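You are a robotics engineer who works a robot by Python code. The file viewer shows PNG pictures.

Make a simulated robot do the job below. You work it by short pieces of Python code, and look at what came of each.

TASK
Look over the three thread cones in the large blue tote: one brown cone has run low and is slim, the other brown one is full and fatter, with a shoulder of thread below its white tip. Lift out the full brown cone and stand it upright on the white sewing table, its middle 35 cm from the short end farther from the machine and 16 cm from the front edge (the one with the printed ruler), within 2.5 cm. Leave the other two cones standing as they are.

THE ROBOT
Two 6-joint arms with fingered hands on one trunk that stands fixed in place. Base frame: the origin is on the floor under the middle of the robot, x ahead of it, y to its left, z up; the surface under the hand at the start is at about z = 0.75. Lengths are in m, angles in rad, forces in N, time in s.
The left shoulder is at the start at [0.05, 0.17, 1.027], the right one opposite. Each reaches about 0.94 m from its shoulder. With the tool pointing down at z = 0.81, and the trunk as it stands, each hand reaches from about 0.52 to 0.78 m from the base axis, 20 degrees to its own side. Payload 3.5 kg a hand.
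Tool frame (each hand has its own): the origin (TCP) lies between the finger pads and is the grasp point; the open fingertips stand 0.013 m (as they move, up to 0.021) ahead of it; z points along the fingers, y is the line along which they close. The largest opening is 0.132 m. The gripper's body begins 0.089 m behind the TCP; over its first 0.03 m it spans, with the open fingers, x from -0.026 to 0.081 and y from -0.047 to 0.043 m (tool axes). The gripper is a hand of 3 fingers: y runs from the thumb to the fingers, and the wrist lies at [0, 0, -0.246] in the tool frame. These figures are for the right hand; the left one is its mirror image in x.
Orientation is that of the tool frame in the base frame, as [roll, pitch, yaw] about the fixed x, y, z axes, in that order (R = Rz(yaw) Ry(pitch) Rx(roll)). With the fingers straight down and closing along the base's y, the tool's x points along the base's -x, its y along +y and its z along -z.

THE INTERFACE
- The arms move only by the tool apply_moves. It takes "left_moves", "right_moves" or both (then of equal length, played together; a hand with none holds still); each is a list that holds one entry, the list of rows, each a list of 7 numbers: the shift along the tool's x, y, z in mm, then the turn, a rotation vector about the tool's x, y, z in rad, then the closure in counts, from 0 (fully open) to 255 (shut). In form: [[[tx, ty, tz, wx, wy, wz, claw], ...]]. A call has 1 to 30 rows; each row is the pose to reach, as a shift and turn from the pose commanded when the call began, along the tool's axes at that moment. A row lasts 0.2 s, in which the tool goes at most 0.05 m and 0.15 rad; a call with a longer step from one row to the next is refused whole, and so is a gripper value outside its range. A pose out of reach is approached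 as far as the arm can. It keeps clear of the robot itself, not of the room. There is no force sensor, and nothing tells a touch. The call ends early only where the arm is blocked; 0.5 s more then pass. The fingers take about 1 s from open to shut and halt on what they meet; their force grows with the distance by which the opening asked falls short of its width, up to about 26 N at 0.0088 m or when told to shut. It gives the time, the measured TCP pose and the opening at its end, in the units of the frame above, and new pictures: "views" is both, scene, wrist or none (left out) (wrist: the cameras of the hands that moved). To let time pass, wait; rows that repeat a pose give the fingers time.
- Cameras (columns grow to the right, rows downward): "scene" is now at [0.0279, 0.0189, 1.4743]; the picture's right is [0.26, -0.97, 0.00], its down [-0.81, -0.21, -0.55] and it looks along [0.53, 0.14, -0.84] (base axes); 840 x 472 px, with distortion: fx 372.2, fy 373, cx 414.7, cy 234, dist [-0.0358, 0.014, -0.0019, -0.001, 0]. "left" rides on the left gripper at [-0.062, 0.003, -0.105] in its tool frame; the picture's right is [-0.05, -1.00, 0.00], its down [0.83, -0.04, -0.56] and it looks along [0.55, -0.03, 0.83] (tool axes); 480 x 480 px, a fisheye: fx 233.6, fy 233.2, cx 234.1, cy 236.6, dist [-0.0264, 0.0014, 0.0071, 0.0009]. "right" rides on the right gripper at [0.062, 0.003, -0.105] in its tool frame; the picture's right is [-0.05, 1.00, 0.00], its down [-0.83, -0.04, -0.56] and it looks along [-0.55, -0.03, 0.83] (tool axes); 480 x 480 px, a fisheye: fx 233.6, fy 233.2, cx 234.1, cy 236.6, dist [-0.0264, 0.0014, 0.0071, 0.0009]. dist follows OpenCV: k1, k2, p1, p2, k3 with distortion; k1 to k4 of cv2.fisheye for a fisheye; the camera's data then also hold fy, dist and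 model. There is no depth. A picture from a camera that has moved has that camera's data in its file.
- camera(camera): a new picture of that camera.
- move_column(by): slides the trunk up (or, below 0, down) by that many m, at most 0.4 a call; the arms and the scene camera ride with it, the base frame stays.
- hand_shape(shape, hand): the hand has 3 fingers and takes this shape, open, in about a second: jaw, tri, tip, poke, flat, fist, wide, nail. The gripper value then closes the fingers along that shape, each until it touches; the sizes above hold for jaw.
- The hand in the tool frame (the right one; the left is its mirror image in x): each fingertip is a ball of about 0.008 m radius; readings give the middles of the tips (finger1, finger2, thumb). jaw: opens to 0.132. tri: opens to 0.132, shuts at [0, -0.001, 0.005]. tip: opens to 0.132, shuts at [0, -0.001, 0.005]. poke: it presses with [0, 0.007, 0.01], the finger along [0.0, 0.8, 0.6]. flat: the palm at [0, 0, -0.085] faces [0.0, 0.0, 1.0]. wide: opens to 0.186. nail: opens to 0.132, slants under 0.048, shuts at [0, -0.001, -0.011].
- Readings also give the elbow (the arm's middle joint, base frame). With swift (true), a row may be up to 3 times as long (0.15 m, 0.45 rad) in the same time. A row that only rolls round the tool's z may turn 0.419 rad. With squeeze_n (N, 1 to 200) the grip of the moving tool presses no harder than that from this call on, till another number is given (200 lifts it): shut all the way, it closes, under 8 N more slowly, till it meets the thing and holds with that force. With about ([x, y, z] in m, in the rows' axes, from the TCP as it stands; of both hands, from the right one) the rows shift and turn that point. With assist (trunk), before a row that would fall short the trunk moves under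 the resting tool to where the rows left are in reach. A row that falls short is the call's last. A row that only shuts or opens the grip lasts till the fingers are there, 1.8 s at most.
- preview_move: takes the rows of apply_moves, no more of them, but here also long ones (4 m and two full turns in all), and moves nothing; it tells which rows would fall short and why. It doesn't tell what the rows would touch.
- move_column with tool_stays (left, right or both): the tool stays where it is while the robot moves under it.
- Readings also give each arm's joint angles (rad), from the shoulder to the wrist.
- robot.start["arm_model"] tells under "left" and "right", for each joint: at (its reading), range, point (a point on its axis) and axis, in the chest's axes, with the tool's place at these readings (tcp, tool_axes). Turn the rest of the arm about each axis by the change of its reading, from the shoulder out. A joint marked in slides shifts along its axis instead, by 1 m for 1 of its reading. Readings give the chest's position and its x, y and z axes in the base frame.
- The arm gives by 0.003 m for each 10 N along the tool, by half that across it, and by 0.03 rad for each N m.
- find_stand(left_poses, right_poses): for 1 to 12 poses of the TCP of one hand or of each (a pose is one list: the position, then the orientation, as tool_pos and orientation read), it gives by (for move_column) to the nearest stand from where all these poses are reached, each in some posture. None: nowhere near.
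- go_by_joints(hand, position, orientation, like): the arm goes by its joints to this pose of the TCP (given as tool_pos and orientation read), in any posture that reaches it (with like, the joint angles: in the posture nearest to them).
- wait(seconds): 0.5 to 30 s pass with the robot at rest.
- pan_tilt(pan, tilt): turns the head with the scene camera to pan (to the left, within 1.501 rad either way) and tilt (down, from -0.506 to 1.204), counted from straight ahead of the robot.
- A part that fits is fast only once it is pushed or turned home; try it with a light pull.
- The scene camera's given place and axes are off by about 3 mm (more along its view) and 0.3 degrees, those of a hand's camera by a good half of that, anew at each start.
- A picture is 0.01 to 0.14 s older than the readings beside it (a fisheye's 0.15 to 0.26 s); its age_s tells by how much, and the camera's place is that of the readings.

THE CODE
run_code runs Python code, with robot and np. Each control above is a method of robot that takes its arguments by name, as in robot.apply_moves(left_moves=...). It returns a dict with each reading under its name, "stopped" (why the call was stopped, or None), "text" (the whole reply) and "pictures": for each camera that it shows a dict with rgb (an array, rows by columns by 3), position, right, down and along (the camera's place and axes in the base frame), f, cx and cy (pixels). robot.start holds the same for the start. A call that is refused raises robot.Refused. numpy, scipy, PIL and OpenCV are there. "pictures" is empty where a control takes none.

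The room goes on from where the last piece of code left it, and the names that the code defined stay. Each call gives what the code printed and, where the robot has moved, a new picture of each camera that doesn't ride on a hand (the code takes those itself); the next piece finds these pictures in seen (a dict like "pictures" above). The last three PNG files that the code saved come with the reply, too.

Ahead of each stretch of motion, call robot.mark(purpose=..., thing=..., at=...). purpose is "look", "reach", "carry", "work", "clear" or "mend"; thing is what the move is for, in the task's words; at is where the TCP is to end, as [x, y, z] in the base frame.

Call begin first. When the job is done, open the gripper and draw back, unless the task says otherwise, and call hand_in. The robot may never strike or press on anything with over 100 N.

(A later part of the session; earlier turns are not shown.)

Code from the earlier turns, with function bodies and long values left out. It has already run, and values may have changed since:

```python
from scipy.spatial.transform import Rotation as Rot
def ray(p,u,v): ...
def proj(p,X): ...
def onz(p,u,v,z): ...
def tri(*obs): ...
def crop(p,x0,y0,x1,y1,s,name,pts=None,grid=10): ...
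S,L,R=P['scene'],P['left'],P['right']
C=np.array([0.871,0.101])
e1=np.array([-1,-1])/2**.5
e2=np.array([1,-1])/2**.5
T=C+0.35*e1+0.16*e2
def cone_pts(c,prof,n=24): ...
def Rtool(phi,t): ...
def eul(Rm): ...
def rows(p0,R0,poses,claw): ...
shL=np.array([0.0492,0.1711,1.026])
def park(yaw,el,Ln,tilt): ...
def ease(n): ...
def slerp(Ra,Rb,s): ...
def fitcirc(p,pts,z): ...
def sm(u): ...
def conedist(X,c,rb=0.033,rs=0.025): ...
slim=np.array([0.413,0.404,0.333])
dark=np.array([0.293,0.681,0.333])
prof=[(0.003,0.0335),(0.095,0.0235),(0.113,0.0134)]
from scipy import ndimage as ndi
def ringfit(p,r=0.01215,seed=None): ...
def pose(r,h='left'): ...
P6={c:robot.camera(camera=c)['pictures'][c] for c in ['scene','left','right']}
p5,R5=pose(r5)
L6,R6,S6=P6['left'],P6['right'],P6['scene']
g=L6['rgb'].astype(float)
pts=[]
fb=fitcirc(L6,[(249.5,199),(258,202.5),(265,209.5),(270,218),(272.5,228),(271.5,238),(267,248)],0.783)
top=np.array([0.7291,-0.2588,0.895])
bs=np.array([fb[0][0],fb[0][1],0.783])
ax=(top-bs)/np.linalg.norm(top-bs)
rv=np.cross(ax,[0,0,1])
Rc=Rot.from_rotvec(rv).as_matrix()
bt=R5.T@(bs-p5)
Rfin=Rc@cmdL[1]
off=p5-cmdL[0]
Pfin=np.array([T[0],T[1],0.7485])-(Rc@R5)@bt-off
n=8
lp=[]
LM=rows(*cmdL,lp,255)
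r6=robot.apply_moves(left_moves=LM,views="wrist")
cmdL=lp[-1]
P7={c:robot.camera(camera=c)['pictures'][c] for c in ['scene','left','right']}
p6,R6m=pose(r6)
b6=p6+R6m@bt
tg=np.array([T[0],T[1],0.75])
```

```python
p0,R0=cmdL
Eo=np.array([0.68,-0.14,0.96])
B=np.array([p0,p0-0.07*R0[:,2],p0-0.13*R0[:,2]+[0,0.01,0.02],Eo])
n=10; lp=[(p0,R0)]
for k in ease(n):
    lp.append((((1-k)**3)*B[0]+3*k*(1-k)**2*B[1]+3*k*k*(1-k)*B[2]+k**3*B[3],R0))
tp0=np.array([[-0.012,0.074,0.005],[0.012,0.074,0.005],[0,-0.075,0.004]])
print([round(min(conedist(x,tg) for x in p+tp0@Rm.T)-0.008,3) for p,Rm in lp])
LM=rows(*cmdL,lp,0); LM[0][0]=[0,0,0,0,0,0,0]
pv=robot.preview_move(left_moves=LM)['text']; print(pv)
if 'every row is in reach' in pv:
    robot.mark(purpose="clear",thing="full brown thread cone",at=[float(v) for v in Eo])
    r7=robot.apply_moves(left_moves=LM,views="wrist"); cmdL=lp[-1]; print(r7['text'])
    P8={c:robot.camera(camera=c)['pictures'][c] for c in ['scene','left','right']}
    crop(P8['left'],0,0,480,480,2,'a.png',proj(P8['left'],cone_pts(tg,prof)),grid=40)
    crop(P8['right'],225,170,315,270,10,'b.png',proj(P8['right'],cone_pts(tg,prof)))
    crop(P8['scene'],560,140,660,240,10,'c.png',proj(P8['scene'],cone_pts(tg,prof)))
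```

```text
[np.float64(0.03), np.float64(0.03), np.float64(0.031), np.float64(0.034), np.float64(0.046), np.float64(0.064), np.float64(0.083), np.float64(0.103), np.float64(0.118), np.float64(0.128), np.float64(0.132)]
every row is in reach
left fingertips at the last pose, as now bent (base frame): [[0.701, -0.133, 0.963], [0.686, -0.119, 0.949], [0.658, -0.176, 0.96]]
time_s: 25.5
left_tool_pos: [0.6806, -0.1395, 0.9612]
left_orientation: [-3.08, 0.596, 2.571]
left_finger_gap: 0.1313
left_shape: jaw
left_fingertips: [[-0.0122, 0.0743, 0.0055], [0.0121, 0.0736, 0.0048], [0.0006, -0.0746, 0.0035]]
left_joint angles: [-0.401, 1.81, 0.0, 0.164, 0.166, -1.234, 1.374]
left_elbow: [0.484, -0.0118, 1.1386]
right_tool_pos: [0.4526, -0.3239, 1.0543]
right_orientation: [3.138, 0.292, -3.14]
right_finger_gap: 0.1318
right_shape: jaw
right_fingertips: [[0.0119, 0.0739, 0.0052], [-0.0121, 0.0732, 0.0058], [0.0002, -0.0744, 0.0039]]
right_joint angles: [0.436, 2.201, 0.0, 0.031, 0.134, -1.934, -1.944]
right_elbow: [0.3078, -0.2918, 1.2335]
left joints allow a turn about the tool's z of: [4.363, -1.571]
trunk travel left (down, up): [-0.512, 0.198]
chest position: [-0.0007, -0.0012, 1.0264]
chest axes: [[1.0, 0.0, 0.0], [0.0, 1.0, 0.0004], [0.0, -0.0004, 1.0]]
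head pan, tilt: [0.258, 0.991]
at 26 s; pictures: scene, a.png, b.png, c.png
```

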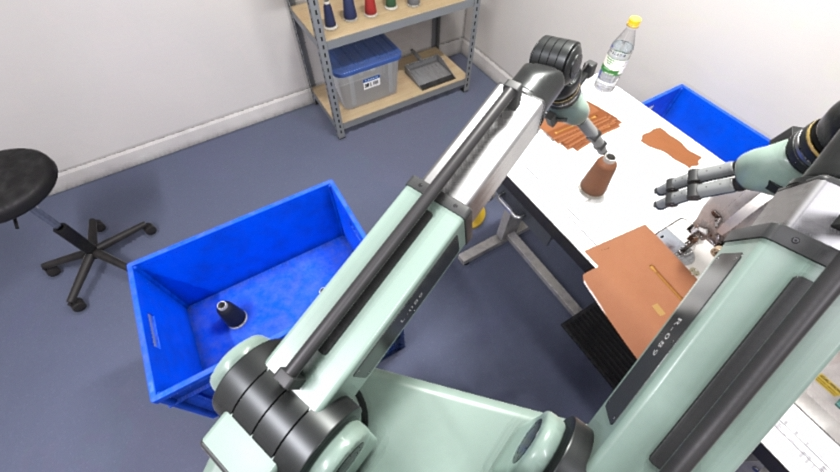

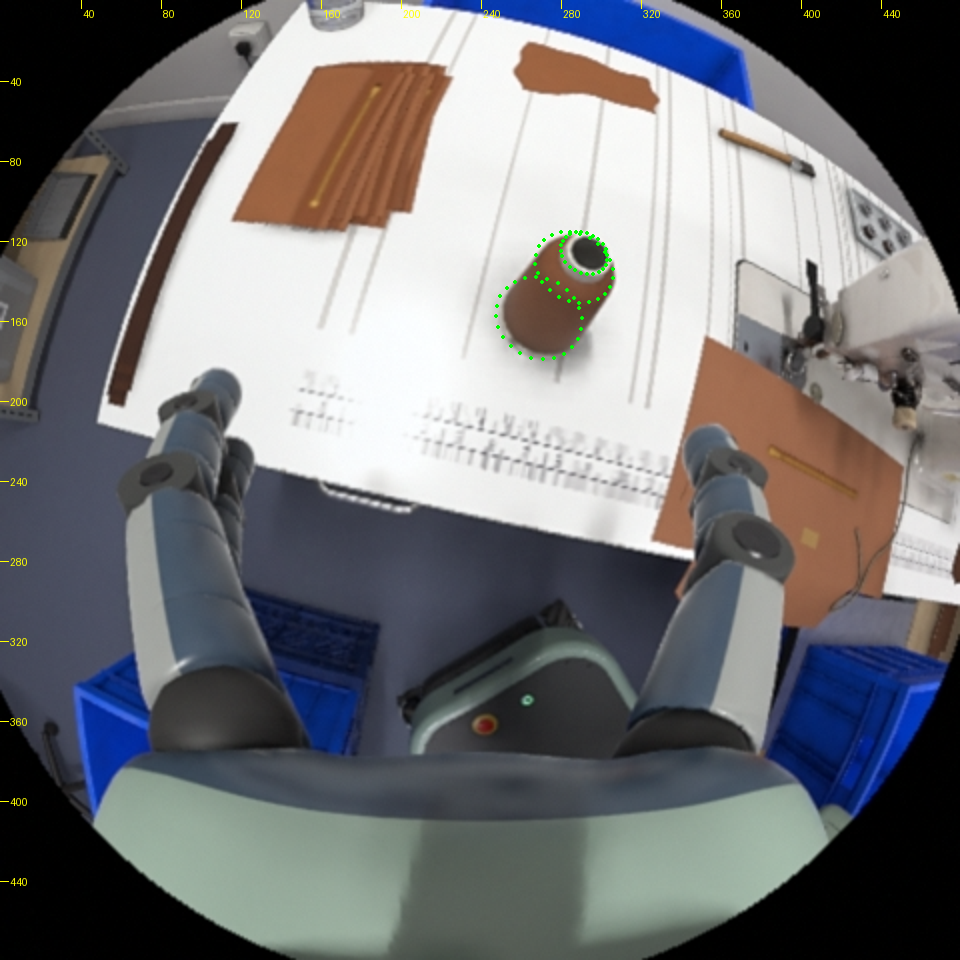

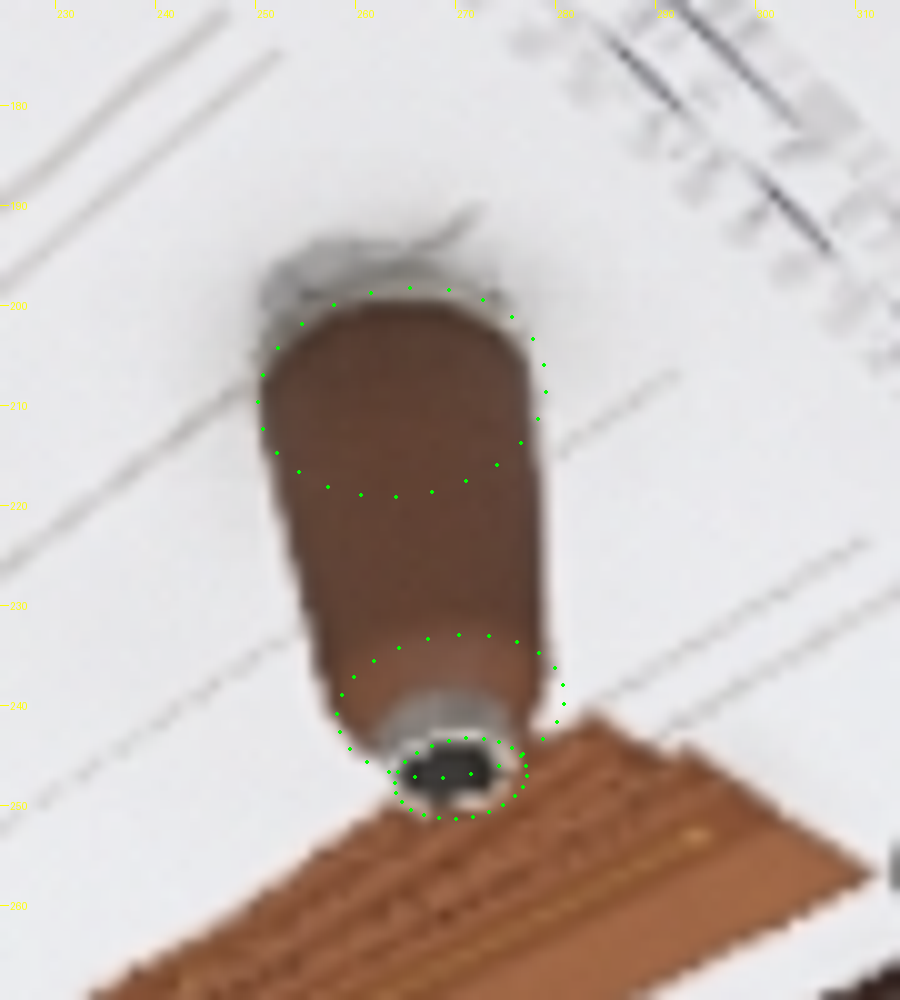

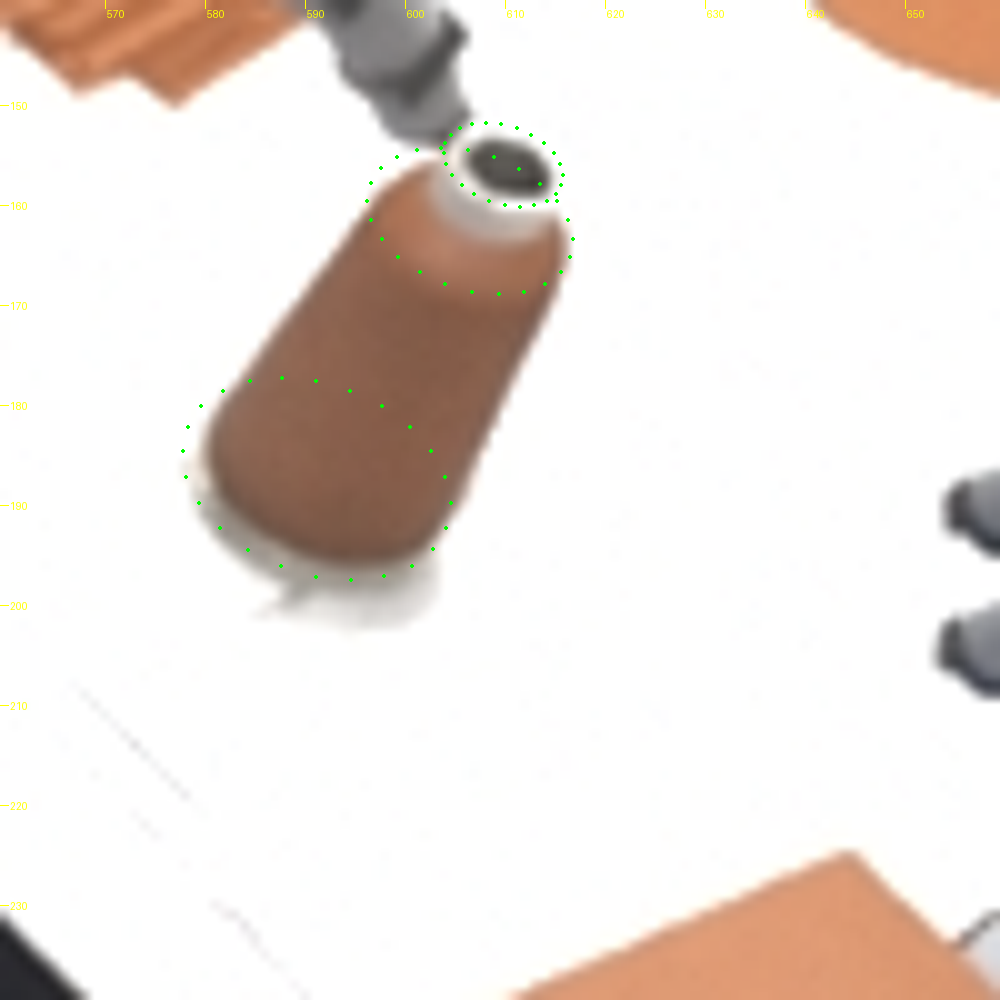

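```python
X,e=tri((P8['scene'],610.2,156.2),(P8['right'],269.2,246.6),(P8['left'],294,126.5)); print(X,e)
print('from short end',(X[:2]-C)@e1,'from front',(X[:2]-C)@e2)
Lf=P8['left']; cn=onz(Lf,49,210.5,0.749); f2=onz(Lf,300,271.5,0.749); d=(f2-cn)[:2]; d/=np.linalg.norm(d)
print('left cam corner',cn,'dir',d,'short end',(X-cn)[:2]@d,'front',(X-cn)[:2]@np.array([-d[1],d[0]]))
crop(P7['scene'],200,270,350,340,8,'a.png',np.r_[proj(P7['scene'],cone_pts(slim,[(0.113,0.0134)])),proj(P7['scene'],cone_pts(dark,[(0.003,0.0335),(0.113,0.0134)]))])
crop(P8['scene'],200,270,350,340,8,'b.png',np.r_[proj(P8['scene'],cone_pts(slim,[(0.113,0.0134)])),proj(P8['scene'],cone_pts(dark,[(0.003,0.0335),(0.113,0.0134)]))])
crop(P8['right'],390,50,470,130,10,'c.png',proj(P8['right'],cone_pts(slim,[(0.113,0.0134)])))
```

```text
[ 0.735583   -0.26166278  0.86220222] [0.001423187984711417, 0.0009500741570065785, 0.0006390038507982324]
from short end 0.352195590122742 from front 0.1606870380343062
left cam corner [0.87525677 0.0966557  0.749     ] dir [-0.71199792 -0.70218157] short end 0.35105207145091893 front 0.15704567083088428
at 26 s; pictures: a.png, b.png, c.png
```

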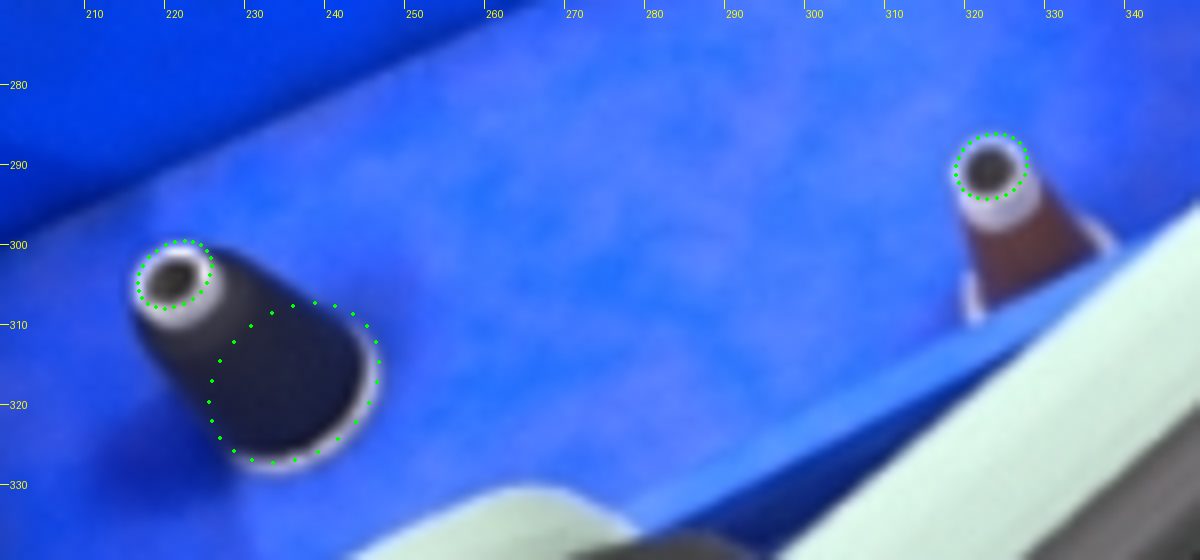

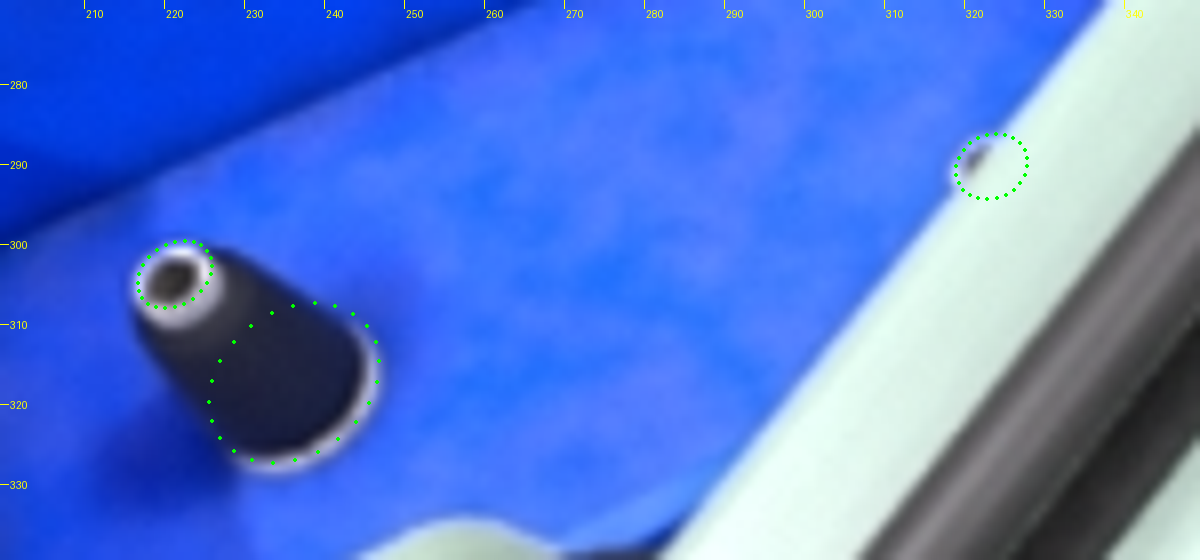

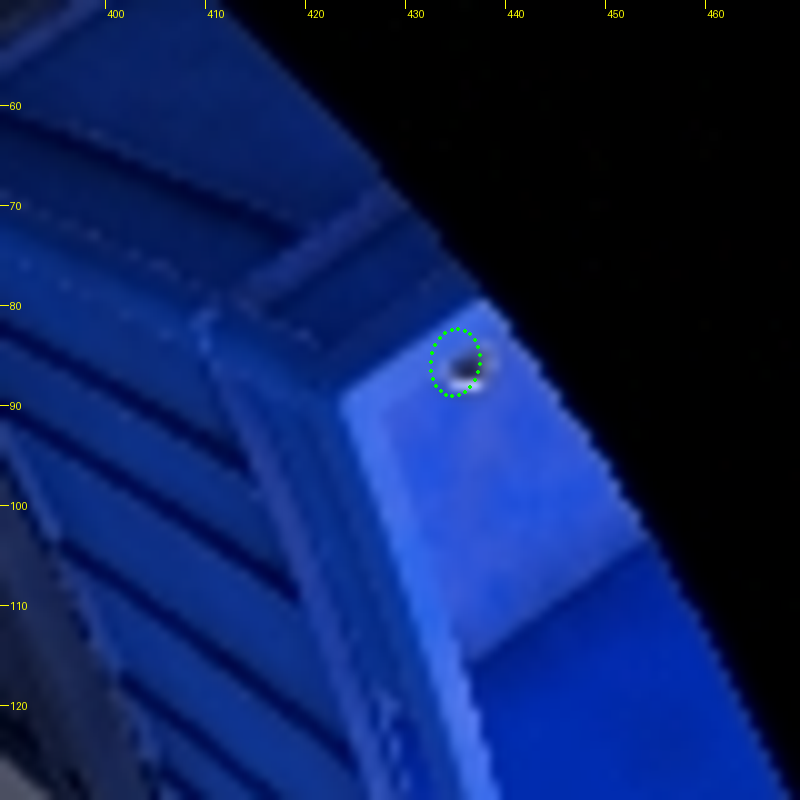

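Request:
hand_in()

```text
Handed in.
```

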